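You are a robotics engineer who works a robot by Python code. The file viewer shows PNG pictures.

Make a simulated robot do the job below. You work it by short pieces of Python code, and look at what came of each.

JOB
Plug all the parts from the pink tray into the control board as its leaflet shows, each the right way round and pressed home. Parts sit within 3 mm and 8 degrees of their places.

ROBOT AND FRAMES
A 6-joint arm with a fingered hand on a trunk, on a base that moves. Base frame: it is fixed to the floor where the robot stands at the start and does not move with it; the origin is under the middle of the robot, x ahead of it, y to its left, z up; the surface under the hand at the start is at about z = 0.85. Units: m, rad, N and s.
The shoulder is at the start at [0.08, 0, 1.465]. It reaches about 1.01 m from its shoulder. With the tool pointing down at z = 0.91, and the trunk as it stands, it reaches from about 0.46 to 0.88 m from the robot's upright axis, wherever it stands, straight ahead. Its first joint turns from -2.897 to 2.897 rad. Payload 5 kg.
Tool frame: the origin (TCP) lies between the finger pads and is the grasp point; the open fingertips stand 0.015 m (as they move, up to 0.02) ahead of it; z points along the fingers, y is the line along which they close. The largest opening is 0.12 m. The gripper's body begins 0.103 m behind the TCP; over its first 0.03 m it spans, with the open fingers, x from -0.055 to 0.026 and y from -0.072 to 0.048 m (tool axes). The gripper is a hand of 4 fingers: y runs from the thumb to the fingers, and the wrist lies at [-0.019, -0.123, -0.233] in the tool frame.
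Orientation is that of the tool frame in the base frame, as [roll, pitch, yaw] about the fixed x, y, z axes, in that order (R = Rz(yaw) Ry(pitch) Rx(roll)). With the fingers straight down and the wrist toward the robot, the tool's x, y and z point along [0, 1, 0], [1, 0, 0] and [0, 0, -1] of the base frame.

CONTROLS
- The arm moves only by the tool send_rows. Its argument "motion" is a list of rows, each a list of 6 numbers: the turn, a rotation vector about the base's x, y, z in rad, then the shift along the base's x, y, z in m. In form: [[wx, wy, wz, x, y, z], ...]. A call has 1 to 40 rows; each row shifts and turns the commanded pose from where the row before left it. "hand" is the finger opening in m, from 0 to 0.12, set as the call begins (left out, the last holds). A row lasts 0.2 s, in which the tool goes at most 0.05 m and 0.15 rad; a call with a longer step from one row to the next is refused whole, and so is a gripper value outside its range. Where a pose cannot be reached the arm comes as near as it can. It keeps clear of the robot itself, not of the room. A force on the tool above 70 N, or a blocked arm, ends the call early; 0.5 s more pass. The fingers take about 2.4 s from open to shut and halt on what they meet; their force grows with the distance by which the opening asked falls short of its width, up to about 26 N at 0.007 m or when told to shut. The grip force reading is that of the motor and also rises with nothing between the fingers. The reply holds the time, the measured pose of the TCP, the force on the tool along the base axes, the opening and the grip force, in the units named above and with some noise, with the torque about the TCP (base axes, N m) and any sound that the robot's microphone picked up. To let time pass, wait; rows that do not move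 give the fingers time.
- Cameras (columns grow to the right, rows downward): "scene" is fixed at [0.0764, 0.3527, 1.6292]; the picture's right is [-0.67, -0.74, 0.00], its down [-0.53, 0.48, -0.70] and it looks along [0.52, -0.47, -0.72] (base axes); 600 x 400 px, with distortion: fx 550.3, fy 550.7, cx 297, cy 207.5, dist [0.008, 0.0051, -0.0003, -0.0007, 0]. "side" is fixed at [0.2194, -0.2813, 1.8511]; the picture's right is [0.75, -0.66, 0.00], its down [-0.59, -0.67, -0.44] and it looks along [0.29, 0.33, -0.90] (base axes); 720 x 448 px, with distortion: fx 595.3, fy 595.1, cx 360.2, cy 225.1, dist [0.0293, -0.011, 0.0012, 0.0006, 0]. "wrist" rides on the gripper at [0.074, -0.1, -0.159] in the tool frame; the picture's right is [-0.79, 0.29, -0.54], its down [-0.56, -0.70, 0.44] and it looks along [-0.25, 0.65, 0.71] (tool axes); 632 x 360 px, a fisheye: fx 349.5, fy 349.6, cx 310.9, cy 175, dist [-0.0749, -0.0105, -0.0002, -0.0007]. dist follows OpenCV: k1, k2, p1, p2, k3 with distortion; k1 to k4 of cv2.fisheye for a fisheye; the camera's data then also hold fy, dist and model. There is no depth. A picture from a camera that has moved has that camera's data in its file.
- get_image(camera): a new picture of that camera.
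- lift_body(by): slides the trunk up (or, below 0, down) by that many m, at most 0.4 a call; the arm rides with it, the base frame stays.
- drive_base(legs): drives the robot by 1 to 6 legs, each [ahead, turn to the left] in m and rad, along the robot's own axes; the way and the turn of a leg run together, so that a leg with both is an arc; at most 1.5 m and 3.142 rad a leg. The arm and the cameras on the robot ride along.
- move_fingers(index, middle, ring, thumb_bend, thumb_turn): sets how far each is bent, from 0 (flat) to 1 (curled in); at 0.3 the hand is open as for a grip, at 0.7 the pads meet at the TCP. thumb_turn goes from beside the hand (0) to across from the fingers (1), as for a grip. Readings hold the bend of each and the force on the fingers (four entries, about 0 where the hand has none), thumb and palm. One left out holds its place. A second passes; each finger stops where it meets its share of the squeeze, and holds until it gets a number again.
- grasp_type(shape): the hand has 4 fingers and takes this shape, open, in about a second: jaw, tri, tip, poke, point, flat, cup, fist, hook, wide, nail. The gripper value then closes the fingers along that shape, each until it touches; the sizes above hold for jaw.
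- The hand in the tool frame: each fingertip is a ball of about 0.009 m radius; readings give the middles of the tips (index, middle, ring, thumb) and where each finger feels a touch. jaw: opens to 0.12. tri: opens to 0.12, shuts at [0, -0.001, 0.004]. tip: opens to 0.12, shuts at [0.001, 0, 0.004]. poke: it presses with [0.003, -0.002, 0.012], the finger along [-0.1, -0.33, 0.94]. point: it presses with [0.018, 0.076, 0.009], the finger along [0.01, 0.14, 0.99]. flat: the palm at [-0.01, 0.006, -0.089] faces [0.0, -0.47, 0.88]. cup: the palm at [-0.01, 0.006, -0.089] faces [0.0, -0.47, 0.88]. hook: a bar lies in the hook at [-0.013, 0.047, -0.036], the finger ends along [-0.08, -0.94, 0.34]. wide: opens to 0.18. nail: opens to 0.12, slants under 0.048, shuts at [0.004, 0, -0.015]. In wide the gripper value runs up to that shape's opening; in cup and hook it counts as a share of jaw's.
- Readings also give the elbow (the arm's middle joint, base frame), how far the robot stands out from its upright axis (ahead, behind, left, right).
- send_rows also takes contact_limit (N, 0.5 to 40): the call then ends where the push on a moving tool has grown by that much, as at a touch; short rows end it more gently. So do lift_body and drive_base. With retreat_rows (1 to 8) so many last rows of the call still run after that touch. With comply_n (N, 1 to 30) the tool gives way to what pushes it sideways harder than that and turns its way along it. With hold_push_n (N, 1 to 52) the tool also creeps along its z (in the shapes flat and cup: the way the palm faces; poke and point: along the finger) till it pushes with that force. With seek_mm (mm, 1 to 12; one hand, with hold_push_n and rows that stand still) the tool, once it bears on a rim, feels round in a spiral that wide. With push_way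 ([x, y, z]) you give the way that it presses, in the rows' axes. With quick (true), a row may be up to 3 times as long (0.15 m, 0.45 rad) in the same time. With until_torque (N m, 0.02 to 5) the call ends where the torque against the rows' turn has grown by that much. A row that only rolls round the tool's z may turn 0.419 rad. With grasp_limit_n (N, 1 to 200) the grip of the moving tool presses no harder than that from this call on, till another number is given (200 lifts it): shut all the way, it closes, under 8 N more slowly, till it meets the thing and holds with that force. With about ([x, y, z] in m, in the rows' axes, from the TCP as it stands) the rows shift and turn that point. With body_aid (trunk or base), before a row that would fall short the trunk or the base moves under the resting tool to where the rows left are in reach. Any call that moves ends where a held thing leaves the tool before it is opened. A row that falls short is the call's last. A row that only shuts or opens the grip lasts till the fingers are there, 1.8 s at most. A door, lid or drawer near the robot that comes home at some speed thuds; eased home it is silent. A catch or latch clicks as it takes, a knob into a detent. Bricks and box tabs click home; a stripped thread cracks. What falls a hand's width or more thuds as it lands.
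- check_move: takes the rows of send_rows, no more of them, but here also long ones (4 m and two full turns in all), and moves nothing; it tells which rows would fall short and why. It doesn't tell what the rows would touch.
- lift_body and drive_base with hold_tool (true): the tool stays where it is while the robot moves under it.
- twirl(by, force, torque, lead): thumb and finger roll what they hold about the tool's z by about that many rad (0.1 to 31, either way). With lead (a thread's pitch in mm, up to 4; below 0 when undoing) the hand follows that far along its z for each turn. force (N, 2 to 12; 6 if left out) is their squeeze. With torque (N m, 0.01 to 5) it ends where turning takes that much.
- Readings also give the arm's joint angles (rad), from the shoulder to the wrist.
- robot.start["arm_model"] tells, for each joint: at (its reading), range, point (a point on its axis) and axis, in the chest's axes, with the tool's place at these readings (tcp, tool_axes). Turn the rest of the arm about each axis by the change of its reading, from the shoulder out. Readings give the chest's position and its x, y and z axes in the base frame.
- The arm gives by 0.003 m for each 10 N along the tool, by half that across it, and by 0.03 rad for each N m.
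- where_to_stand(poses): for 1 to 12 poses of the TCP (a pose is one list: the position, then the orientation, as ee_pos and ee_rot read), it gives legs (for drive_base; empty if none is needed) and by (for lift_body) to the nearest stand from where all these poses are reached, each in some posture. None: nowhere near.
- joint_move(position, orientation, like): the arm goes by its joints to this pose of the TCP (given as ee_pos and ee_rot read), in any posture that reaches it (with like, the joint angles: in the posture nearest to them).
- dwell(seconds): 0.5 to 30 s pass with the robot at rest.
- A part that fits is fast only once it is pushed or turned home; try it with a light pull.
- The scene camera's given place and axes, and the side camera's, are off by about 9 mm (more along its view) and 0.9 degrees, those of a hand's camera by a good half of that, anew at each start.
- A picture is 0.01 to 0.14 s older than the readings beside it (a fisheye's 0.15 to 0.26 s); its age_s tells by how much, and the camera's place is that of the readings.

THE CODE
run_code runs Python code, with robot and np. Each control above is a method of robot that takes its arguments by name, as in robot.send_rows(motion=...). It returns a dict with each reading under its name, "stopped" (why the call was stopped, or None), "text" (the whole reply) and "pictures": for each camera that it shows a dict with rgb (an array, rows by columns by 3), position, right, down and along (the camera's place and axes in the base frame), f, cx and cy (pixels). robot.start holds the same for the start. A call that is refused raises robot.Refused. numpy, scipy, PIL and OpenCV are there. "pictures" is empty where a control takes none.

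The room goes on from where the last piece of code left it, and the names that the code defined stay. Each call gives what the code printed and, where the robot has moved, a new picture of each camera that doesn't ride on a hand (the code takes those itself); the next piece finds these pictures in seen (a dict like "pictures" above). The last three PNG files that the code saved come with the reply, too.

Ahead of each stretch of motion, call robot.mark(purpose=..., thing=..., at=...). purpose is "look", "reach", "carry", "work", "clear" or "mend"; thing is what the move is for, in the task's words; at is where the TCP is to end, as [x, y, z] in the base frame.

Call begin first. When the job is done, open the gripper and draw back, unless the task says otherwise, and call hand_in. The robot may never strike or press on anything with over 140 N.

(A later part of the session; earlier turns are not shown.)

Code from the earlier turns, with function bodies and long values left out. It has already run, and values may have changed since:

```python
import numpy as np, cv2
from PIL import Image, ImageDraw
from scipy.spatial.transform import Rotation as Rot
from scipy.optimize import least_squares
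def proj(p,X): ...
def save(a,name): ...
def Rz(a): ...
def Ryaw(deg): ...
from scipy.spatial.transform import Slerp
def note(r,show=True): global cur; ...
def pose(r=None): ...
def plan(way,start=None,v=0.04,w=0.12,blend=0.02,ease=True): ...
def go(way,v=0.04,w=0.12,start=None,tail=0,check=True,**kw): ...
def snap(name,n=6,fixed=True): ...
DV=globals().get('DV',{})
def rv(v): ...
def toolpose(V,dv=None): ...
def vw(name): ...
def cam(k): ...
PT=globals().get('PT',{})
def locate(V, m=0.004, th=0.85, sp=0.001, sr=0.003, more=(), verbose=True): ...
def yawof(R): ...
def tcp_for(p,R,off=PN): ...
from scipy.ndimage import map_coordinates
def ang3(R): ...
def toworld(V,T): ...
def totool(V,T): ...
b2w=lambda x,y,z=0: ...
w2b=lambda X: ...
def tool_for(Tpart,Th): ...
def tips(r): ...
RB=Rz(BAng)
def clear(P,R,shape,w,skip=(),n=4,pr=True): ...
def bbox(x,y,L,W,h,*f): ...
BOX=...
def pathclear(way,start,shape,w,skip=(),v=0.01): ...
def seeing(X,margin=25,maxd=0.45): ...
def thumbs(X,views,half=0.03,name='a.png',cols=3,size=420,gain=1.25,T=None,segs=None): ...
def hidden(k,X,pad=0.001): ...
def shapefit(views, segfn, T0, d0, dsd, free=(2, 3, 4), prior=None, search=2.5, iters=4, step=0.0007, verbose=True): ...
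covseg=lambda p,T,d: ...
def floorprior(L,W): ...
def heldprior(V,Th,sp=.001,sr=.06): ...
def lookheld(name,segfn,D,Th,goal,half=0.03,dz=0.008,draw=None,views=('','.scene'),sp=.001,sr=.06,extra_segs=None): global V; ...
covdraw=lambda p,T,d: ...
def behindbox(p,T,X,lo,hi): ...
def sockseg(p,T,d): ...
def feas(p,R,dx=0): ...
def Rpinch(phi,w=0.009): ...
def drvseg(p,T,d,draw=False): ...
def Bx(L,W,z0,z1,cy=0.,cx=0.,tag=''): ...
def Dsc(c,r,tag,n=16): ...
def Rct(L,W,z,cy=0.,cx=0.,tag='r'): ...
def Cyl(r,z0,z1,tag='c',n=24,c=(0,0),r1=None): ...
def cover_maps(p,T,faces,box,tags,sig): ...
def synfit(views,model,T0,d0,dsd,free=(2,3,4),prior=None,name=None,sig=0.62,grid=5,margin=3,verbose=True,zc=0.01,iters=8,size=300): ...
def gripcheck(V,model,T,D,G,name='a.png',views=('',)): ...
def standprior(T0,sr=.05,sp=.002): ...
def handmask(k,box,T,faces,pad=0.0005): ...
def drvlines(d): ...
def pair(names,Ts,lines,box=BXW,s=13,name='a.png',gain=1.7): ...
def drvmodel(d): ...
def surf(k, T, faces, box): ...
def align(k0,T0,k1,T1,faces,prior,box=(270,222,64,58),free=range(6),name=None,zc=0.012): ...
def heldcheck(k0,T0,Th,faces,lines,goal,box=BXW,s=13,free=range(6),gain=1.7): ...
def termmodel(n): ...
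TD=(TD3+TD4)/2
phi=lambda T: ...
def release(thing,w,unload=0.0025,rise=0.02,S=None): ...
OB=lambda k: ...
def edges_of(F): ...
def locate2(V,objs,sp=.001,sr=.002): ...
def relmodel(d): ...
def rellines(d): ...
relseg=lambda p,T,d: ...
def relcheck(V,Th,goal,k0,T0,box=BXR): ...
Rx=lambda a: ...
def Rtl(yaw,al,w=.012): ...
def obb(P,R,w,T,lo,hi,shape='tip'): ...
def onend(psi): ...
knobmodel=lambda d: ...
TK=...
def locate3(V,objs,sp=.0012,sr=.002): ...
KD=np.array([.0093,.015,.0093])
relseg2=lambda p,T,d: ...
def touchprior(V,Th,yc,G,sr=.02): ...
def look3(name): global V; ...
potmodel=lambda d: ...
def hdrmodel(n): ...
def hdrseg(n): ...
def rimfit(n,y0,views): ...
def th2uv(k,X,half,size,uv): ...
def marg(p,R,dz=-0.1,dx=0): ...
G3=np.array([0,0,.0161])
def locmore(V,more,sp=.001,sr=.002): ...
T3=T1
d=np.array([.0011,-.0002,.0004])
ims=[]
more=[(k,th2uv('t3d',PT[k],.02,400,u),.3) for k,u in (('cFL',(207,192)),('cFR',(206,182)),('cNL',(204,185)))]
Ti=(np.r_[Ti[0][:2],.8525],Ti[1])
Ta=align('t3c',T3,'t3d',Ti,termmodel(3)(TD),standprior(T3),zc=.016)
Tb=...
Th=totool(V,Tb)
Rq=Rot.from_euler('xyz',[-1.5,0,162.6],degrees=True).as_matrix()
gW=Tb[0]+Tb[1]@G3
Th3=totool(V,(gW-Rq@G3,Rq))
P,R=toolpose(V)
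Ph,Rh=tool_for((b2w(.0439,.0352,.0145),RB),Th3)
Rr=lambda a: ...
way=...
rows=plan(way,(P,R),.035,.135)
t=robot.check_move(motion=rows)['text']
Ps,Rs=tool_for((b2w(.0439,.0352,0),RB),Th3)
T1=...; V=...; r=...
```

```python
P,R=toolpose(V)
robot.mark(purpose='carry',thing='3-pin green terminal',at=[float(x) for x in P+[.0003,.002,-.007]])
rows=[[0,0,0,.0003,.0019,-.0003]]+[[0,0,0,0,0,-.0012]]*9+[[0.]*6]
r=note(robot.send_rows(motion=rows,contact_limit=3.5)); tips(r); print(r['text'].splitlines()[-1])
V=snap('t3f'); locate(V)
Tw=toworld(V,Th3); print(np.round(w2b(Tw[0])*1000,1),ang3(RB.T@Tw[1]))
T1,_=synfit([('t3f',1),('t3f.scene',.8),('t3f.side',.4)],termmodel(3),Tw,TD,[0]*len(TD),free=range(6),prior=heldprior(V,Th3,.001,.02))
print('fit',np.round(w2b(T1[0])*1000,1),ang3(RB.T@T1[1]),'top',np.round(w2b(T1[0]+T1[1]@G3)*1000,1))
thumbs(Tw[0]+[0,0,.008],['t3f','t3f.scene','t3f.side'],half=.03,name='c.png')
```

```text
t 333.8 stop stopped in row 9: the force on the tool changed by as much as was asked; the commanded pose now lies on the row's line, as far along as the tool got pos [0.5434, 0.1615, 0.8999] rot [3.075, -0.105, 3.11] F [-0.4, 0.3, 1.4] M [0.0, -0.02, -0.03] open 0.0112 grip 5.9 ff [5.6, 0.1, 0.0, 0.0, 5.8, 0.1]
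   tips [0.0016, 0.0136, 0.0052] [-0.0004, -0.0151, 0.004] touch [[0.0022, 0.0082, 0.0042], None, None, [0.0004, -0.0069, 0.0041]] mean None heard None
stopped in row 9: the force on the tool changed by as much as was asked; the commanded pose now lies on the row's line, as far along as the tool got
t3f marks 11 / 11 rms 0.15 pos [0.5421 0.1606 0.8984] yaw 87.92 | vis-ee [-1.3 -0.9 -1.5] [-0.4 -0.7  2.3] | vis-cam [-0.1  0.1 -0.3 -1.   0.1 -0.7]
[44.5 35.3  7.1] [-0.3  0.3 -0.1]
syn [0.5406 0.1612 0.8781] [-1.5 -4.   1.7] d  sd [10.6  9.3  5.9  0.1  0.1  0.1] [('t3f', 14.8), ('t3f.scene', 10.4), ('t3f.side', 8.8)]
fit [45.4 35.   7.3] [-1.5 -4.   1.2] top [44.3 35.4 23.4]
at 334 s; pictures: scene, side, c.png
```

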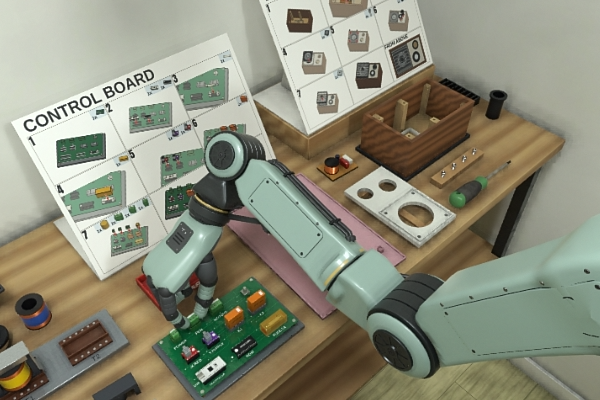

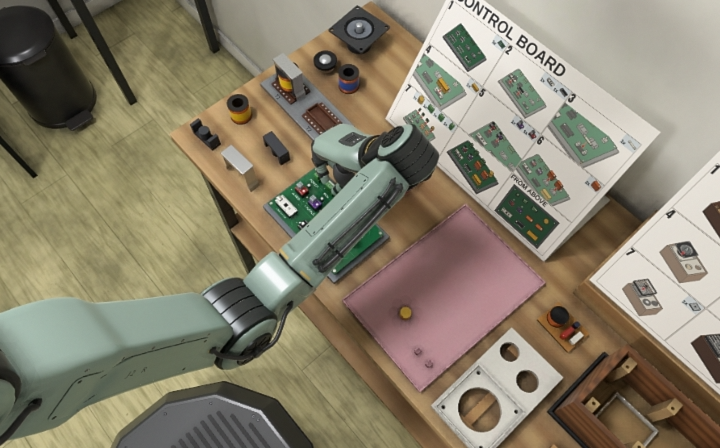

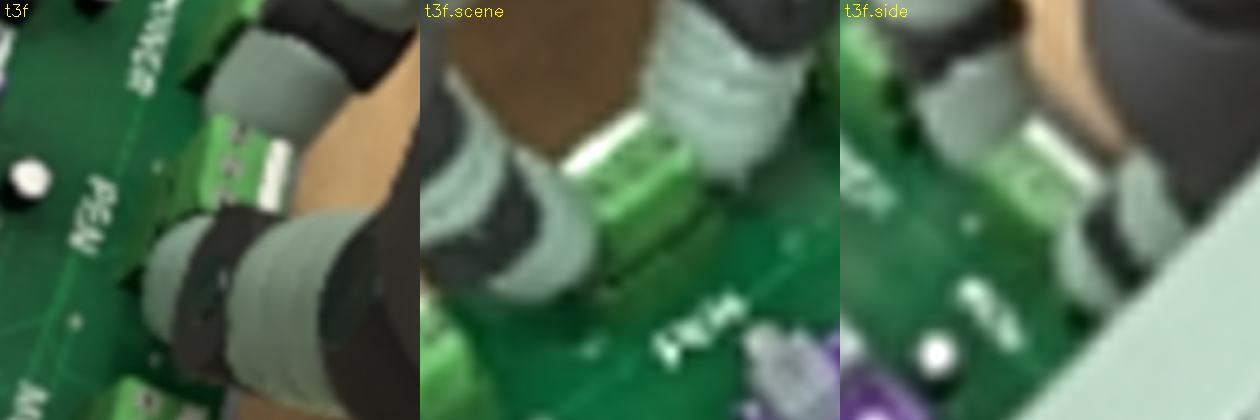

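```python
P,R=toolpose(V)
robot.mark(purpose='work',thing='3-pin green terminal',at=[float(x) for x in P+[-.0006,0,-.006]])
r=note(robot.send_rows(motion=[[0,0,0,-.0006,0,-.001]]+[[0,0,0,0,0,-.00125]]*9+[[0.]*6]*2,hand=0,grasp_limit_n=18,contact_limit=20)); tips(r); print(r['text'].splitlines()[-1])
V=snap('t3g'); locate(V)
Tw=toworld(V,Th3); print(np.round(w2b(Tw[0])*1000,1),ang3(RB.T@Tw[1]))
thumbs(Tw[0]+[0,0,.012],['t3g','t3g.scene','t3g.side'],half=.035,name='c.png')
```

```text
t 336.4 stop None pos [0.5437, 0.1596, 0.8918] rot [3.075, -0.1, 3.109] F [3.6, -1.6, 9.7] M [0.0, 0.02, 0.01] open 0.011 grip 18.0 ff [17.7, 0.0, 0.0, 0.0, 19.4, 0.1]
   tips [0.0032, 0.0136, 0.0046] [0.0001, -0.0143, 0.0029] touch [[0.0021, 0.0081, 0.0044], None, None, [0.001, -0.0071, 0.0044]] mean [3.09, -1.29, 10.53] heard snap
heard: snap
t3g marks 10 / 10 rms 0.16 pos [0.542  0.1605 0.8906] yaw 87.87 | vis-ee [-1.7  0.9 -1.2] [ 1.3 -0.9  1.9] | vis-cam [ 0.1  0.2 -2.8 -1.6 -0.  -1.6]
[44.4 35.2 -0.7] [-0.2  0.  -0.2]
at 336 s; pictures: scene, side, c.png
```

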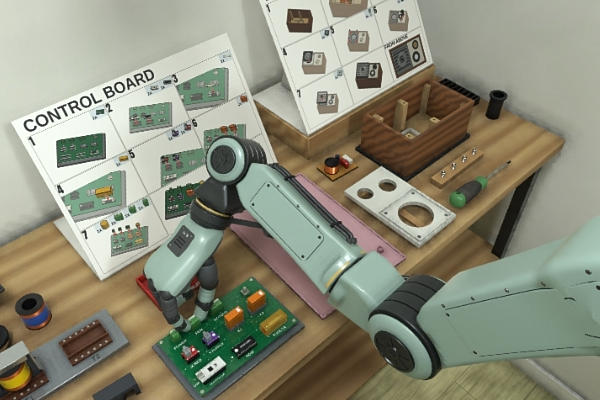

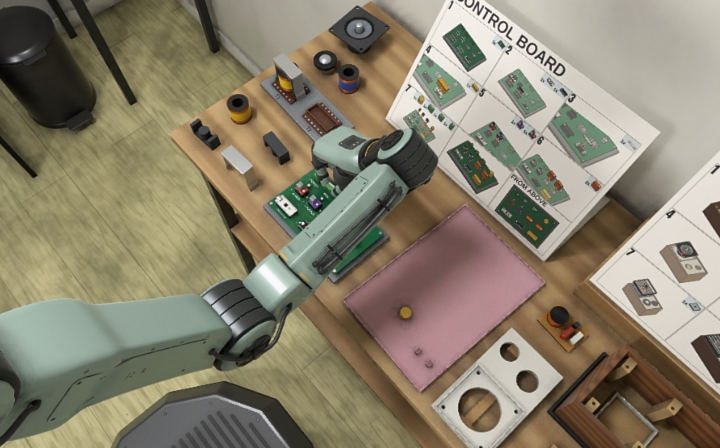

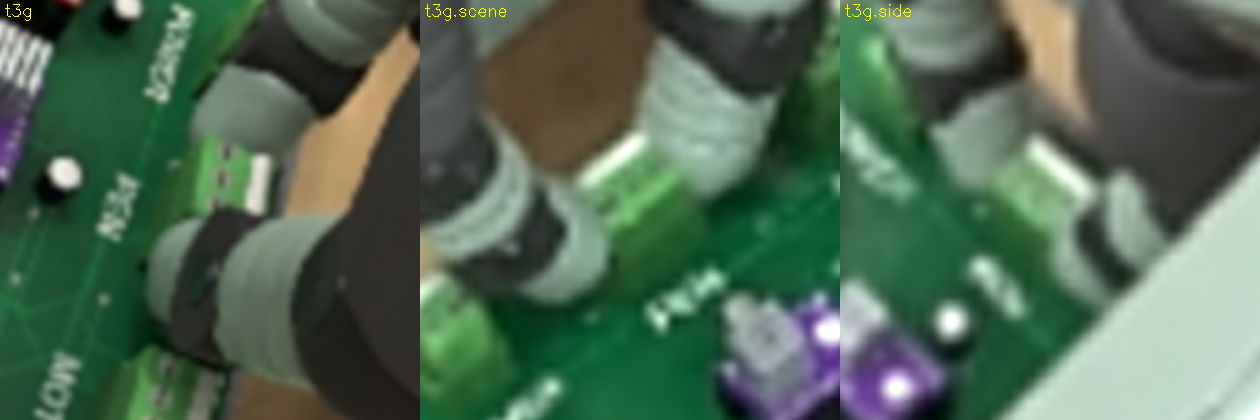

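```python
BOX['s_t3b']=bbox(.0439,.0352,.0151,.0118,.0222)
def Rnail(phi_,w=.0186):
    u=np.array([0.0014,w+0.016,0.0018]); u/=np.linalg.norm(u); ax=np.cross(u,[0,1,0]); return Ryaw(phi_)@rv(ax/np.linalg.norm(ax)*np.arccos(u[1]))
PK=np.array([.0036,-.0008,-.0154]); GK=np.array([0,0,.011])
for y in (40,45,50,55,60,70,80):
    R=Rnail(y); P1=tcp_for(TK[0]+GK,R,PK); P2=tcp_for(b2w(.0401,-.065,.0045)+GK,R,PK)
    print(y,marg(P1,R,-.05),marg(P1+[0,0,.045],R,-.05),marg(P2+[0,0,.03],R,-.05),end=' '); clear(P1,R,'nail',.028,skip=('knob',),n=2); clear(P2,R,'nail',.026,skip=('s_pot','s_shaft'),n=4)
vs=sorted(seeing(TK[0]+[0,0,.01]),key=lambda a:a[1]); print([(a[0],a[1]) for a in vs])
```

```text
40 ok q3 1.77 q5 -1.55 ok q3 1.87 q5 -1.66 ok q3 1.89 q5 -1.48 [(0.5, 'floor', 'tnail'), (13.9, 'crLe', 'thumb')]
[(-0.2, 's_K2', 'thumb'), (5.1, 'board', 'tnail'), (22.3, 's_t4', 'index'), (22.6, 's_t4b', 'index')]
45 ok q3 1.74 q5 -1.60 ok q3 1.84 q5 -1.70 ok q3 1.86 q5 -1.51 [(0.5, 'floor', 'tnail'), (10.1, 'crLe', 'thumb')]
[(2.5, 's_K2', 'thumb'), (5.1, 'board', 'tnail'), (19.3, 's_t4b', 'index'), (19.6, 's_t4', 'index')]
50 ok q3 1.70 q5 -1.65 ok q3 1.80 q5 -1.75 ok q3 1.83 q5 -1.55 [(0.5, 'floor', 'tnail'), (6.9, 'crLe', 'thumb')]
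[(5.1, 'board', 'tnail'), (5.1, 's_K2', 'thumb'), (15.9, 's_t4b', 'index'), (16.8, 's_t4', 'index')]
55 ok q3 1.66 q5 -1.69 ok q3 1.76 q5 -1.79 ok q3 1.79 q5 -1.59 [(0.5, 'floor', 'tnail'), (4.3, 'crLe', 'thumb')]
[(5.1, 'board', 'tnail'), (7.5, 's_K2', 'thumb'), (12.2, 's_t4b', 'index'), (13.9, 's_t4', 'index')]
60 ok q3 1.62 q5 -1.74 ok q3 1.73 q5 -1.83 ok q3 1.76 q5 -1.64 [(0.5, 'floor', 'tnail'), (2.1, 'crLe', 'thumb')]
[(5.1, 'board', 'tnail'), (8.4, 's_t4b', 'index'), (9.9, 's_K2', 'thumb'), (11.1, 's_t4', 'index')]
70 ok q3 1.54 q5 -1.83 ok q3 1.65 q5 -1.92 ok q3 1.68 q5 -1.72 [(-0.1, 'crLe', 'thumb'), (0.5, 'floor', 'tnail')]
[(0.8, 's_t4b', 'index'), (5.1, 'board', 'tnail'), (6.2, 's_t4', 'index'), (14.2, 's_K2', 'thumb')]
80 ok q3 1.46 q5 -1.91 ok q3 1.57 q5 -2.00 ok q3 1.59 q5 -1.80 [(0.5, 'floor', 'tnail'), (3.5, 'crL', 'thumb')]
[(-5.5, 's_t4b', 'index'), (3.8, 's_t4', 'index'), (5.1, 'board', 'tnail'), (17.9, 's_K2', 'thumb')]
[('ra7', 0.172), ('ra8', 0.173), ('ra6', 0.183), ('fuse2', 0.198), ('fuse3', 0.198), ('fuse4', 0.198), ('t2b', 0.202), ('t2c', 0.203), ('mcu_n3', 0.208), ('mcu_n4', 0.208), ('fuse5', 0.218), ('t2a', 0.22), ('mcu_pre', 0.223), ('mcu_grip', 0.224), ('ra2', 0.234), ('ra3', 0.234), ('fuse1', 0.237), ('rb2', 0.24), ('rb3', 0.241), ('mcu_up', 0.242), ('pur2', 0.242), ('pur3', 0.242), ('nail29', 0.251), ('ra1', 0.253), ('rb1', 0.255), ('in2', 0.265), ('in2b', 0.265), ('pur1', 0.265), ('in1', 0.349)]
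at 336 s; pictures: none, as the robot has not moved
```

```python
S0=toolpose(V); E0=pose()
TK=(np.array([.4853,-.1017,.8525]),np.eye(3)); RK=Rnail(45); PG=tcp_for(TK[0]+GK+[0,0,.0005],RK,PK); print(PG)
robot.mark(purpose='clear',thing='3-pin green terminal',at=[float(x) for x in S0[0]+[0,0,.05]])
note(robot.send_rows(motion=[[0,0,0,0,0,.006]]))
r=note(robot.send_rows(motion=[[0.]*6,[0,0,0,0,-.0005,.005],[0,0,0,0,0,.02]],hand=0.015)); tips(r)
E1=pose(); S1=(S0[0]+E1[0]-E0[0],E1[1]@E0[1].T@S0[1]); sl=Slerp([0,1],Rot.from_matrix([S1[1],RK]))
way=[(S1[0]+[0,-.02,.016],sl(.1).as_matrix()),(np.array([.52,.0,.93]),sl(.7).as_matrix()),(PG+[0,0,.055],RK)]
pathclear(way,S1,'tip',.017); clear(way[-1][0],RK,'nail',.12)
print(robot.check_move(motion=plan(way,S1))['text'])
```

```text
[ 0.4889 -0.1033  0.8487]
t 336.9 stop None pos [0.5442, 0.1611, 0.8938] rot [3.077, -0.101, 3.11] F [5.0, -1.0, 0.9] M [0.02, -0.03, -0.02] open 0.0108 grip 18.2 ff [15.5, 0.0, 0.1, 0.0, 17.4, 0.0]
t 339.2 stop None pos [0.5412, 0.1594, 0.918] rot [3.073, -0.104, 3.111] F [0.1, 0.2, -0.8] M [-0.01, 0.03, 0.0] open 0.0146 grip 0.0 ff [0.1, 0.0, 0.0, 0.0, 0.0, 0.1]
   tips [0.0017, 0.0155, 0.0052] [0.0009, -0.0169, 0.0035] touch None mean None heard None
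path: least room at [0.5395 0.1525 0.923 ] [(13.3, 's_t4b', 'tnail'), (14.8, 's_t3b', 'inail')]
[(45.3, 'crL', 'tnail'), (45.3, 'crLe', 'tnail'), (52.6, 'rimN', 'thumb'), (53.6, 'floor', 'tnail')]
every row is in reach
fingertips at the last pose, as now bent (base frame): [[0.502, -0.091, 0.901], [0.494, -0.117, 0.969], [0.507, -0.134, 0.978], [0.479, -0.114, 0.901]]
at 339 s; pictures: scene, side
```

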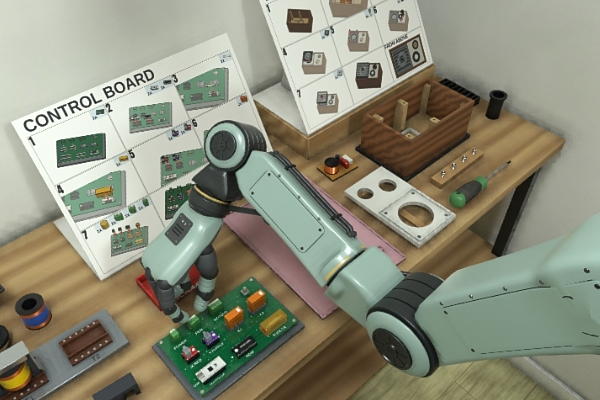

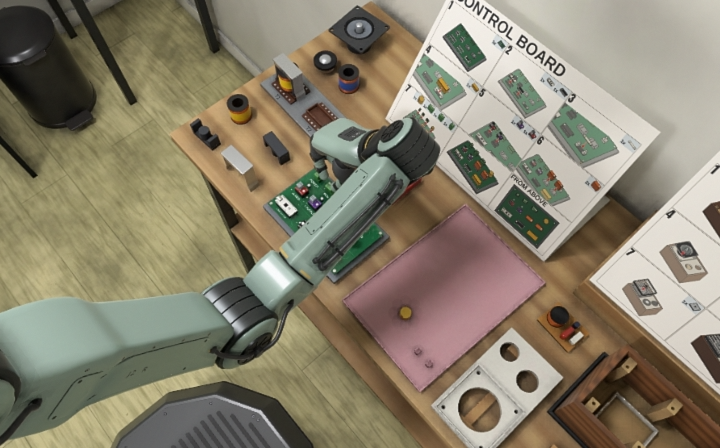

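```python
way[-1]=(PG+[0,0,.058],RK)
robot.mark(purpose='reach',thing='yellow knob',at=[float(x) for x in PG])
r=go(way,start=S1); 
r=note(robot.grasp_type(shape='nail')); tips(r)
r=go([(PG+[0,0,.026],RK)],start=way[-1],v=.005,hand=0.029,tail=3); tips(r)
V=snap('k1'); locate(V)
save(V['wrist']['f32']*1.2,'a.png')
T1=gripcheck(V,knobmodel,TK,KD,GK,name='b.png',views=('',))
```

```text
t 341.4 stop None pos [0.4923, -0.1029, 0.9084] rot [3.087, -0.002, 2.311] F [0.4, -0.3, 0.1] M [0.02, 0.02, -0.01] open 0.0165 grip 0.1 ff [0.1, 0.0, 0.0, 0.0, 0.0, 0.0]
t 342.4 stop None pos [0.4925, -0.1025, 0.9086] rot [3.091, 0.0, 2.312] F [0.4, -0.5, 1.0] M [0.01, 0.0, -0.02] open 0.108 grip 0.1 ff [0.0, 0.0, 0.1, 0.0, 0.1, 0.1]
   tips [-0.0005, 0.0673, 0.0034] [-0.0001, -0.0688, 0.0032] touch None mean None heard None
t 345.3 stop None pos [0.4923, -0.1044, 0.877] rot [3.091, 0.0, 2.312] F [0.2, 0.2, 0.2] M [0.01, 0.01, 0.0] open 0.0297 grip 0.2 ff [0.0, 0.0, 0.1, 0.0, 0.0, 0.0]
   tips [0.0039, 0.0229, -0.0144] [0.0024, -0.0249, -0.0174] touch None mean [0.25, 0.0, 0.25] heard None
k1 marks 6 / 6 rms 0.17 pos [ 0.4903 -0.1032  0.8752] yaw 42.64 | vis-ee [-2.   1.2 -1.8] [ 0.3 -0.8  2.9] | vis-cam [ 0.5  0.3 -0.2 -0.3  0.7  0.4]
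syn [ 0.4839 -0.1015  0.8525] [0.  0.  2.4] d  sd [25.2  0.1  0.1] [('k1', 7.7)]
grip point in tool [ 5.6 -4.  11.5] rel yaw -40.3
at 345 s; pictures: scene, side, a.png, b.png
```

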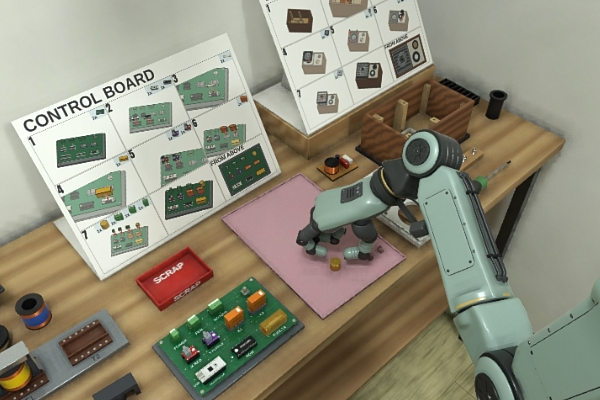

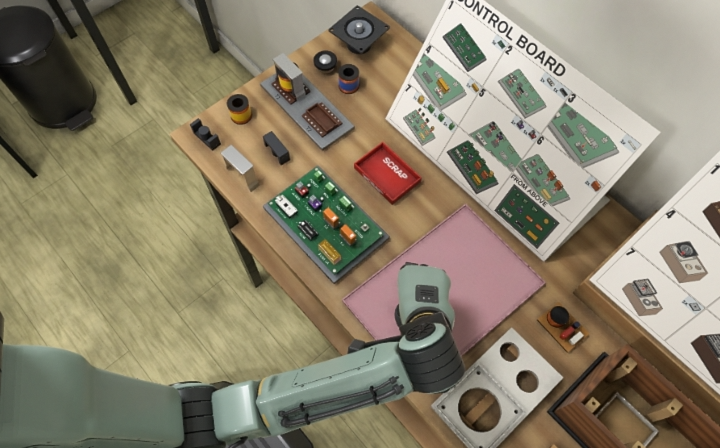

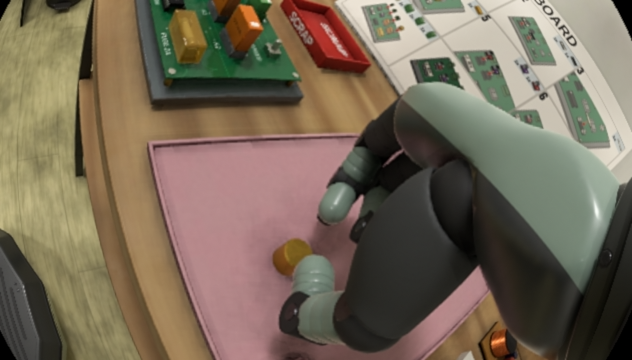

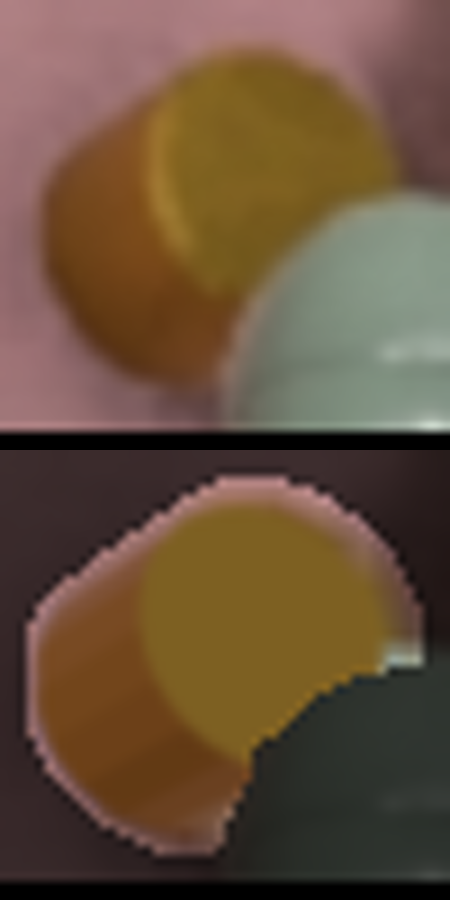

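```python
from scipy.spatial import ConvexHull
def yel(im): 
    s=im.sum(2)+10; return (np.minimum(im[...,0],im[...,1]*1.6)-im[...,2])/s
def knobpts(T,d,n=72):
    a=np.linspace(0,2*np.pi,n,endpoint=False); E=np.c_[np.cos(a),np.sin(a),0*a]
    return np.r_[E*d[0],E*d[2]+[0,0,d[1]]]@T[1].T+T[0]
def outline(k,T,d,search=3):
    p=cam(k); X=knobpts(T,d); U=proj(p,X); H=ConvexHull(U); idx=H.vertices; im=p['f32']; out=[]
    c=U.mean(0)
    for i,j in zip(idx,np.roll(idx,-1)):
        L=np.linalg.norm(U[j]-U[i]); n=max(1,int(L/1.2)); t=(U[j]-U[i])/L; nn=np.array([t[1],-t[0]]); nn*=np.sign(nn@(U[i]-c))
        for f in (np.arange(n)+.5)/n:
            u=U[i]+(U[j]-U[i])*f; Xw=X[i]+(X[j]-X[i])*f
            if hidden(k,Xw[None],.0012)[0]: continue
            s=np.arange(-search,search+.01,.125); q=u+s[:,None]*nn
            pr=np.stack([map_coordinates(im[...,ch],[q[:,1],q[:,0]],order=1) for ch in range(3)],1)
            a,b=pr[:4].mean(0),pr[-4:].mean(0); ya=(a[0]-a[2])/(a.sum()+10); yb=(b[0]-b[2])/(b.sum()+10)
            if ya<.25 or yb>.17: continue
            dv=b-a; w=np.clip((pr-a)@dv/(dv@dv),0,1); so=s[-1]-np.trapezoid(w,s) if hasattr(np,'trapezoid') else s[-1]-np.trapz(w,s)
            out.append((i,j,f,*(u+so*nn),*nn))
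    return np.array(out)
def knobfit(views,T0,d0,dsd,free=(3,4),prior=None,iters=3):
    T=(np.array(T0[0]),T0[1].copy()); d=np.array(d0,float); free=list(free); nf=len(free)
    for it in range(iters):
        O=[(k,cam(k),w,outline(k,T,d,3 if it<iters-1 else 2.2)) for k,w in views]; O=[o for o in O if len(o[3])>3]
        def mk(x): y=np.zeros(6); y[free]=x[:nf]; Rn=rv(y[:3])@T[1]; return (T[0]+y[3:]+(T[1]-Rn)@[0,0,.008],Rn),d+x[nf:]
        def res(x,pri=True):
            Tn,dn=mk(x); X=knobpts(Tn,dn); e=[]
            for k,p,w,M in O:
                i,j=M[:,0].astype(int),M[:,1].astype(int); U=proj(p,X[i]+(X[j]-X[i])*M[:,2:3]); e.append(((U-M[:,3:5])*M[:,5:7]).sum(1)*w/.3)
            if not pri: return e
            e=np.concatenate(e); return np.r_[e/(1+(e/1.5)**2)**.25*.5,(dn-d0)/(np.array(dsd)+1e-7),prior(Tn[0],Tn[1],dn) if prior else []]
        s=least_squares(res,np.zeros(nf+3),x_scale=1e-3); E=res(s.x,False); T,d=mk(s.x)
    print('knob',np.round(T[0],4),ang3(T[1]),np.round(d*1000,2),'sd',np.round(np.sqrt(np.diag(np.linalg.pinv(s.jac.T@s.jac)))*1000,1),[(o[0],len(e),round(float(np.sqrt((e**2).mean())*.3/o[2]),2)) for o,e in zip(O,E)])
    return T,d
for k in ['k1','ra7','ra8','ra6','fuse2','t2a','t2b','rb2','pur2']:
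    try: knobfit([(k,1)],TK,[.0095,.015,.0093],[.001,.0003,.001])
    except Exception as e: print(k,e)
TKf,KDf=knobfit([(k,1) for k in ['k1','ra7','ra6','fuse2','t2a','t2b','rb2','pur2']],TK,[.0095,.015,.0093],[.001,.001,.001])
X=knobpts((np.zeros(3),np.eye(3)),KDf,36); ksegs=[(X[i],X[(i+1)%36]) for i in range(36)]+[(X[36+i],X[36+(i+1)%36]) for i in range(36)]
thumbs(TKf[0]+[0,0,.008],['k1','ra7','fuse2','t2b','rb2','k1.scene'],half=.018,name='a.png',T=TKf,segs=ksegs)
```

```text
knob [ 0.4848 -0.1019  0.8525] [0. 0. 0.] [ 9.77 14.99  9.86] sd [0.2 0.1 0.1 0.2 0.2] [('k1', 68, 0.11)]
knob [ 0.4864 -0.1017  0.8525] [0. 0. 0.] [ 9.82 15.67  9.91] sd [0.2 0.  0.1 0.1 0.1] [('ra7', 100, 0.14)]
knob [ 0.4856 -0.1032  0.8525] [0. 0. 0.] [ 9.77 15.52  9.85] sd [0.2 0.  0.1 0.1 0.1] [('ra8', 103, 0.13)]
knob [ 0.4864 -0.1017  0.8525] [0. 0. 0.] [ 9.8  15.35  9.92] sd [0.2 0.  0.1 0.1 0.1] [('ra6', 112, 0.18)]
knob [ 0.4854 -0.1015  0.8525] [0. 0. 0.] [ 9.74 14.97  9.97] sd [0.2 0.1 0.1 0.2 0.1] [('fuse2', 100, 0.17)]
knob [ 0.4843 -0.1013  0.8525] [0. 0. 0.] [10.25 15.74  9.33] sd [0.1 0.2 0.1 0.2 0.1] [('t2a', 100, 0.29)]
knob [ 0.4849 -0.1015  0.8525] [0. 0. 0.] [ 9.86 15.45  9.62] sd [0.1 0.2 0.1 0.2 0.1] [('t2b', 106, 0.19)]
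knob [ 0.4852 -0.1014  0.8525] [0. 0. 0.] [ 9.7  15.05  9.92] sd [0.1 0.3 0.2 0.3 0.2] [('rb2', 61, 0.2)]
knob [ 0.4853 -0.1019  0.8525] [0. 0. 0.] [10.29 15.87  9.3 ] sd [0.1 0.2 0.2 0.2 0.2] [('pur2', 99, 0.36)]
knob [ 0.4851 -0.1018  0.8525] [0. 0. 0.] [ 9.77 16.04  9.52] sd [0.  0.  0.  0.1 0. ] [('k1', 69, 0.41), ('ra7', 113, 0.43), ('ra6', 113, 0.48), ('fuse2', 102, 0.32), ('t2a', 84, 0.49), ('t2b', 107, 0.22), ('rb2', 78, 0.38), ('pur2', 100, 0.42)]
at 345 s; pictures: a.png
```

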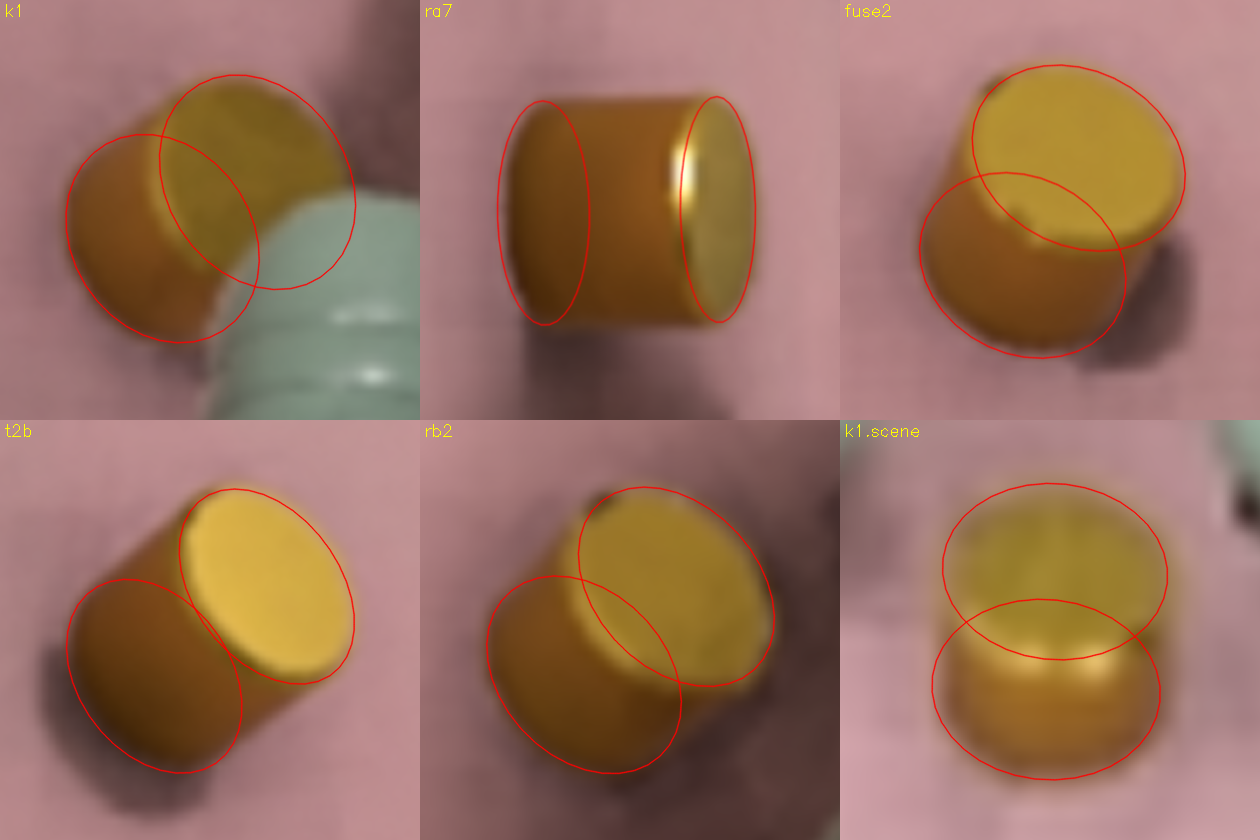

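```python
KD2=np.array([.0098,.0153,.0098]); TK,_=knobfit([('k1',1)],TKf,KD2,[0,0,0])
GK=np.array([0,0,.0116]); PK=np.array([.0035,-.0004,-.0156]); RK=Rnail(45,.0196); PG=tcp_for(TK[0]+GK,RK,PK); print(PG)
robot.mark(purpose='reach',thing='yellow knob',at=[float(x) for x in PG])
r=go([(PG,RK)],v=0.012,start=toolpose(V),contact_limit=3,tail=3); tips(r)
V=snap('k2'); locate(V)
T1,_=knobfit([('k2',1)],TK,KD2,[0,0,0]); Th=totool(V,T1); print('grip point in tool',np.round((Th[0]+Th[1]@GK)*1000,1))
X=knobpts((np.zeros(3),np.eye(3)),KD2,36); ksegs=[(X[i],X[(i+1)%36]) for i in range(36)]+[(X[36+i],X[36+(i+1)%36]) for i in range(36)]
thumbs(T1[0]+[0,0,.008],['k2','k2.scene'],half=.035,name='a.png',T=T1,segs=ksegs,cols=2,size=600)
```

```text
knob [ 0.4847 -0.1019  0.8525] [0. 0. 0.] [ 9.8 15.3  9.8] sd [0.1 0.1 0.  0.  0. ] [('k1', 68, 0.14)]
[ 0.488  -0.1037  0.8485]
t 347.2 stop None pos [0.4901, -0.1027, 0.8502] rot [3.091, 0.0, 2.312] F [0.4, 0.1, -0.2] M [-0.04, 0.01, 0.01] open 0.0298 grip 0.0 ff [0.0, 0.0, 0.0, 0.0, 0.0, 0.1]
   tips [0.0032, 0.0243, -0.0144] [0.0024, -0.0249, -0.0174] touch None mean [0.02, 0.15, 0.36] heard None
k2 marks 5 / 5 rms 0.16 pos [ 0.4879 -0.1041  0.8492] yaw 42.78 | vis-ee [-2.2 -1.4 -1. ] [-1.2  0.1  5.5] | vis-cam [ 0.5  0.   0.7 -0.8  1.3  0.5]
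knob [ 0.4854 -0.1022  0.8525] [0. 0. 0.] [ 9.8 15.3  9.8] sd [0.1 0.1 0.  0.  0. ] [('k2', 47, 0.2)]
grip point in tool [  3.    0.2 -14.9]
at 347 s; pictures: scene, side, a.png
```

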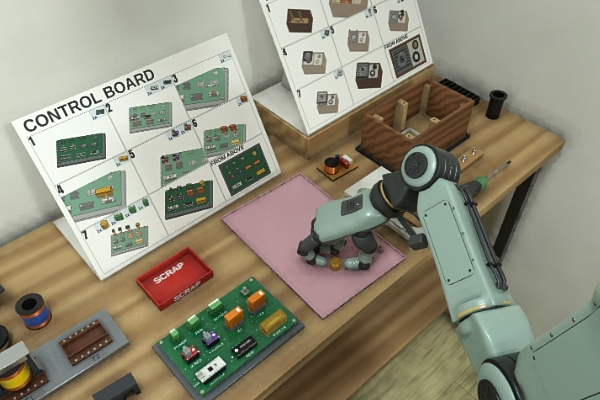

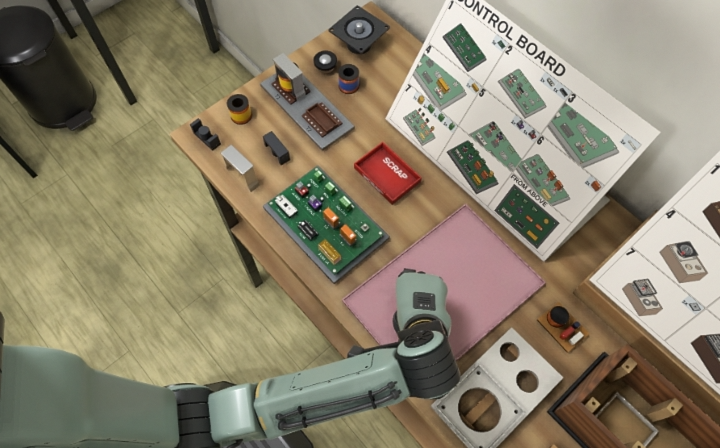

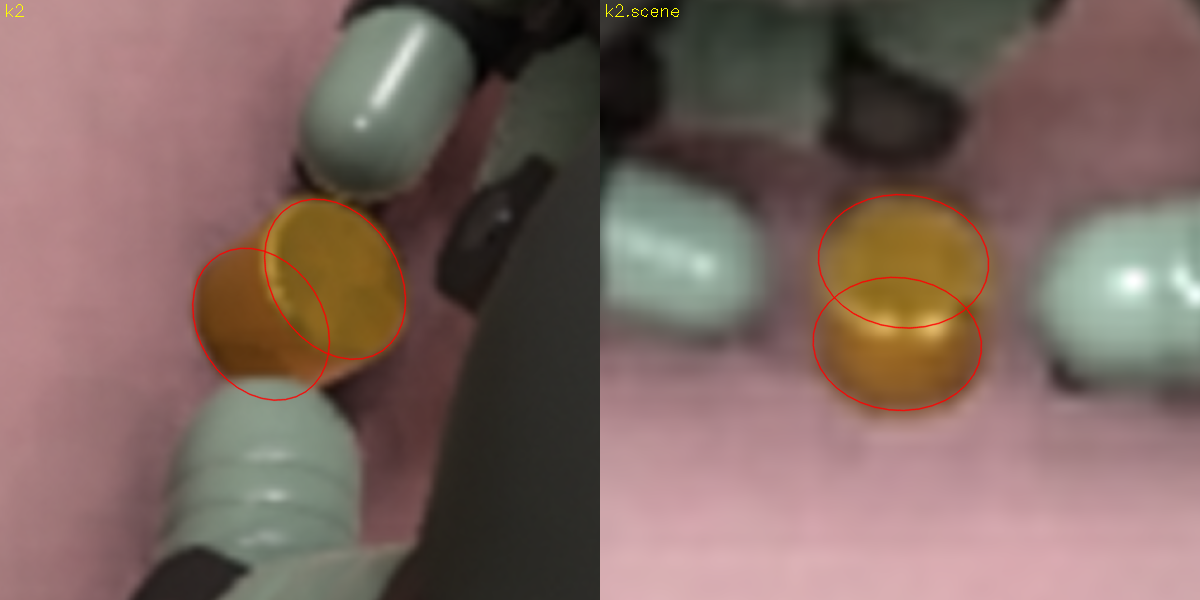

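```python
TK=T1; P,R=toolpose(V)
robot.mark(purpose='reach',thing='yellow knob',at=[float(x) for x in P+[0,0,-.0007]])
r=note(robot.send_rows(motion=[[0,0,0,.0003,-.0002,-.0007],[0.]*6,[0.]*6,[0.]*6,[0.]*6],hand=0.0,grasp_limit_n=6)); tips(r)
V=snap('k3'); locate(V)
T1,_=knobfit([('k3',1),('k3.scene',.5)],TK,KD2,[0,0,0],free=(0,1,3,4,5),prior=standprior(TK)); ThK=totool(V,T1); print('grip point in tool',np.round((ThK[0]+ThK[1]@GK)*1000,1))
thumbs(T1[0]+[0,0,.008],['k3','k3.scene'],half=.03,name='a.png',T=T1,segs=ksegs,cols=2,size=600)
```

```text
t 349.2 stop None pos [0.4906, -0.1029, 0.8498] rot [3.091, 0.0, 2.312] F [-0.1, 0.8, 0.7] M [-0.01, -0.02, -0.03] open 0.015 grip 6.4 ff [4.6, 0.1, 0.0, 0.0, 4.6, 0.1]
   tips [0.0053, 0.015, -0.0148] [0.0025, -0.019, -0.0174] touch [[0.0046, 0.0081, -0.0143], None, None, [0.0037, -0.0112, -0.017]] mean [-0.03, -0.1, 0.29] heard None
k3 marks 5 / 5 rms 0.22 pos [ 0.4884 -0.1047  0.8489] yaw 42.77 | vis-ee [-2.2 -1.8 -0.9] [-1.1  0.1  5.2] | vis-cam [ 0.6  0.3  0.6 -0.7  1.   0.6]
knob [ 0.4849 -0.1033  0.8525] [-1.3  0.6 -0. ] [ 9.8 15.3  9.8] sd [17.7 41.7  0.2  0.1  0.2  0.   0.   0. ] [('k3', 43, 0.21), ('k3.scene', 52, 0.45)]
grip point in tool [  3.5  -0.6 -15.2]
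at 349 s; pictures: scene, side, a.png
```

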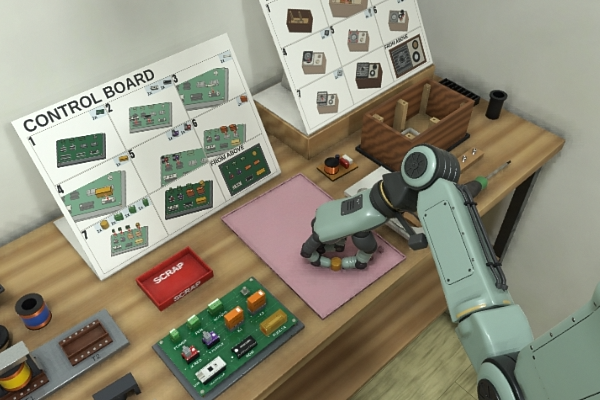

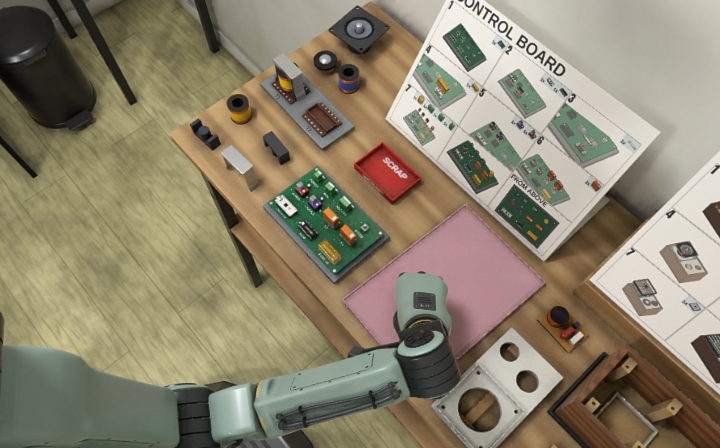

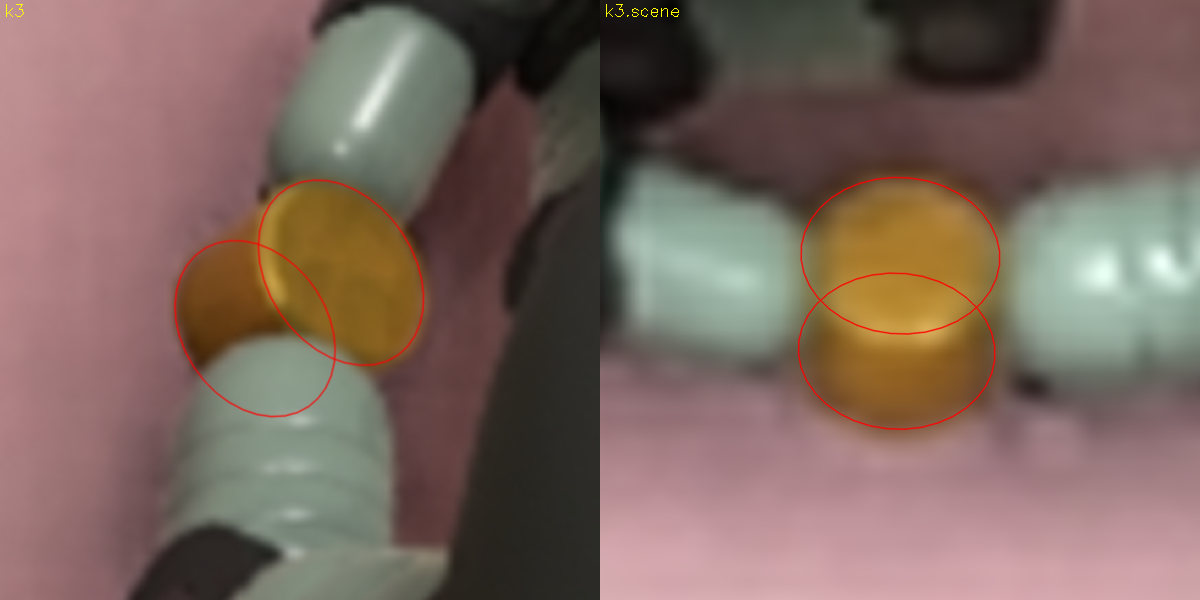

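```python
P,R=toolpose(V); BOX.pop('knob',None); SHc=b2w(.0401,-.065,0)
Rh=Rz(np.radians(11))@R; Ph=SHc+[0,0,.0205]-Rh@ThK[0]; print(Ph)
way=[(P+[0,0,.014],R),(P+[.008,.03,.048],Rz(np.radians(2))@R),(Ph+[-.003,-.018,.012],Rh),(Ph+[0,0,.005],Rh),(Ph,Rh)]
pathclear(way,(P,R),'nail',.016,skip=('floor',)); rows=plan(way,(P,R),.025,.12); t=robot.check_move(motion=rows)['text']; print(len(rows),t)
if t.startswith('every'):
    robot.mark(purpose='carry',thing='yellow knob',at=[float(x) for x in Ph])
    r=go(way,v=.025,start=(P,R),tail=3); tips(r)
    V=snap('k4'); locate(V)
    Tw=toworld(V,ThK); print(np.round(w2b(Tw[0])*1000,1),ang3(RB.T@Tw[1]))
    save(V['wrist']['f32']*1.2,'a.png')
    thumbs(Tw[0]+[0,0,.0],['k4','k4.scene','k4.side'],half=.025,name='b.png',T=Tw,segs=ksegs)
    thumbs(Tw[0]+[0,0,.0],['k4','k4.scene','k4.side'],half=.025,name='c.png')
```

```text
[0.5398 0.0605 0.8877]
path: least room at [0.5398 0.0605 0.8877] [(7.4, 's_K2', 'thumb'), (9.4, 's_shaft', 'tnail')]
10 every row is in reach
fingertips at the last pose, as now bent (base frame): [[0.545, 0.076, 0.903], [0.546, 0.049, 0.955], [0.561, 0.033, 0.963], [0.527, 0.047, 0.904]]
t 351.9 stop None pos [0.5414, 0.0613, 0.8888] rot [3.091, -0.004, 2.5] F [0.4, 0.2, -1.2] M [0.01, 0.0, 0.01] open 0.0142 grip 6.2 ff [4.6, 0.0, 0.0, 0.0, 4.8, 0.0]
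   tips [0.0049, 0.0153, -0.0139] [0.0025, -0.019, -0.0174] touch [[0.0042, 0.0094, -0.0146], None, None, [0.0039, -0.0109, -0.0163]] mean [-0.09, -0.36, -0.72] heard None
k4 marks 13 / 14 rms 0.13 pos [0.5398 0.0611 0.8877] yaw 53.36 | vis-ee [-1.6 -0.2 -1.1] [ 1.9 -0.3  2.3] | vis-cam [-0.  -0.1 -3.4 -1.2 -0.2 -0.2]
[ 40.1 -64.4  20.5] [-1.   0.7 10.1]
at 352 s; pictures: scene, side, a.png, b.png, c.png
```

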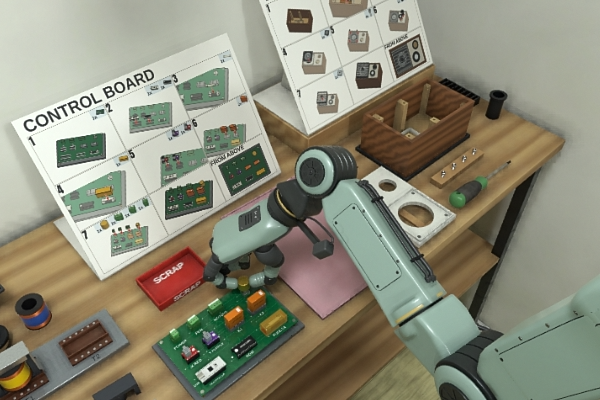

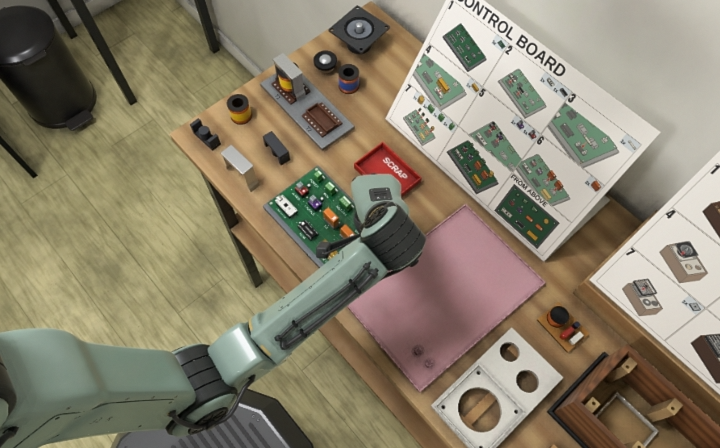

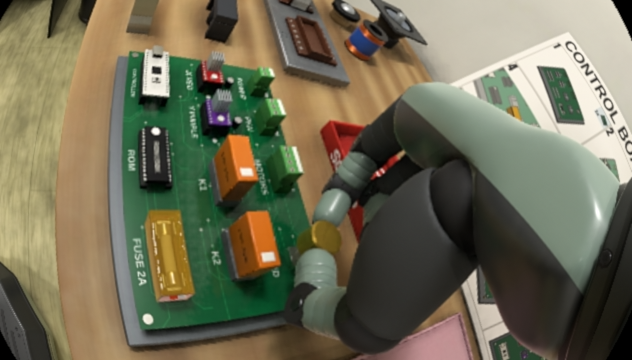

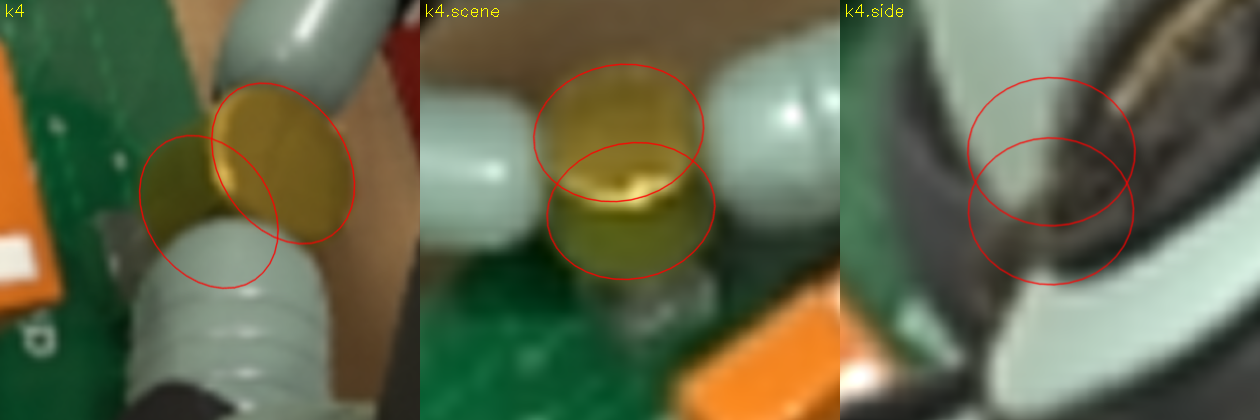

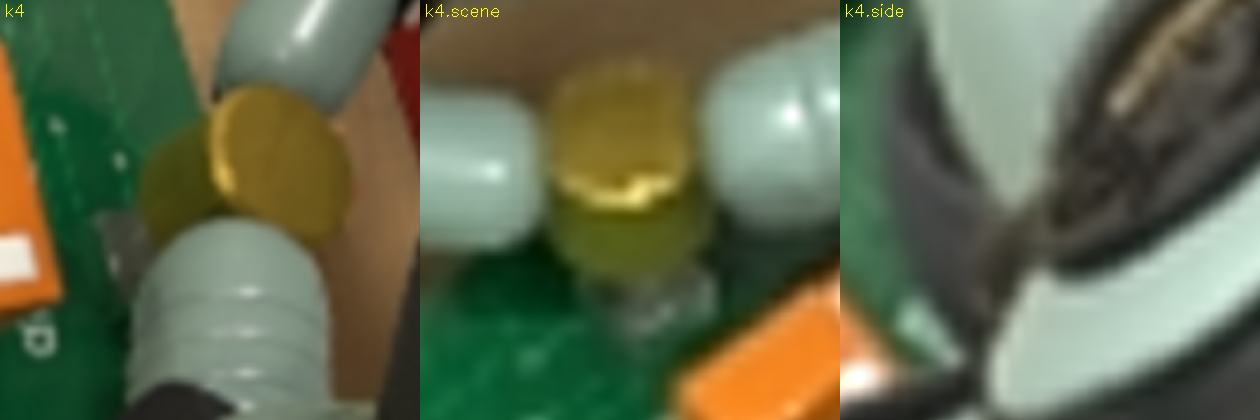

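```python
P,R=toolpose(V)
robot.mark(purpose='carry',thing='yellow knob',at=[float(x) for x in P+[0,-.0005,-.012]])
rows=[[0,0,0,0,-.0005,-.0015]]+[[0,0,0,0,0,-.0013]]*10+[[0.]*6]*2
r=note(robot.send_rows(motion=rows,contact_limit=3)); tips(r); print(r['text'].splitlines()[-1])
V=snap('k5'); locate(V)
Tw=toworld(V,ThK); print(np.round(w2b(Tw[0])*1000,1),ang3(RB.T@Tw[1]))
thumbs(Tw[0]+[0,0,.004],['k5','k5.scene'],half=.025,name='b.png',T=Tw,segs=ksegs,cols=2,size=560,gain=1.5)
```

```text
t 354.7 stop None pos [0.5413, 0.0614, 0.874] rot [3.087, -0.006, 2.502] F [0.5, -0.1, 1.4] M [0.02, 0.02, -0.03] open 0.0142 grip 6.7 ff [5.0, 0.1, 0.1, 0.0, 4.9, 0.0]
   tips [0.0049, 0.0153, -0.0139] [0.0025, -0.019, -0.0174] touch [[0.0036, 0.0094, -0.0142], None, None, [0.0035, -0.0106, -0.0156]] mean [1.05, -0.07, 1.35] heard None
chest axes: [[1.0, 0.0001, 0.0], [-0.0001, 1.0, 0.0], [0.0, 0.0, 1.0]]
k5 marks 13 / 14 rms 0.10 pos [0.5396 0.0607 0.8726] yaw 53.37 | vis-ee [-1.7 -0.7 -1.4] [-1.6 -0.7  0.4] | vis-cam [-0.4 -0.3 -0.9 -1.8 -0.  -1.1]
[ 39.9 -64.8   5.4] [-1.   0.7 10.1]
at 355 s; pictures: scene, side, b.png
```

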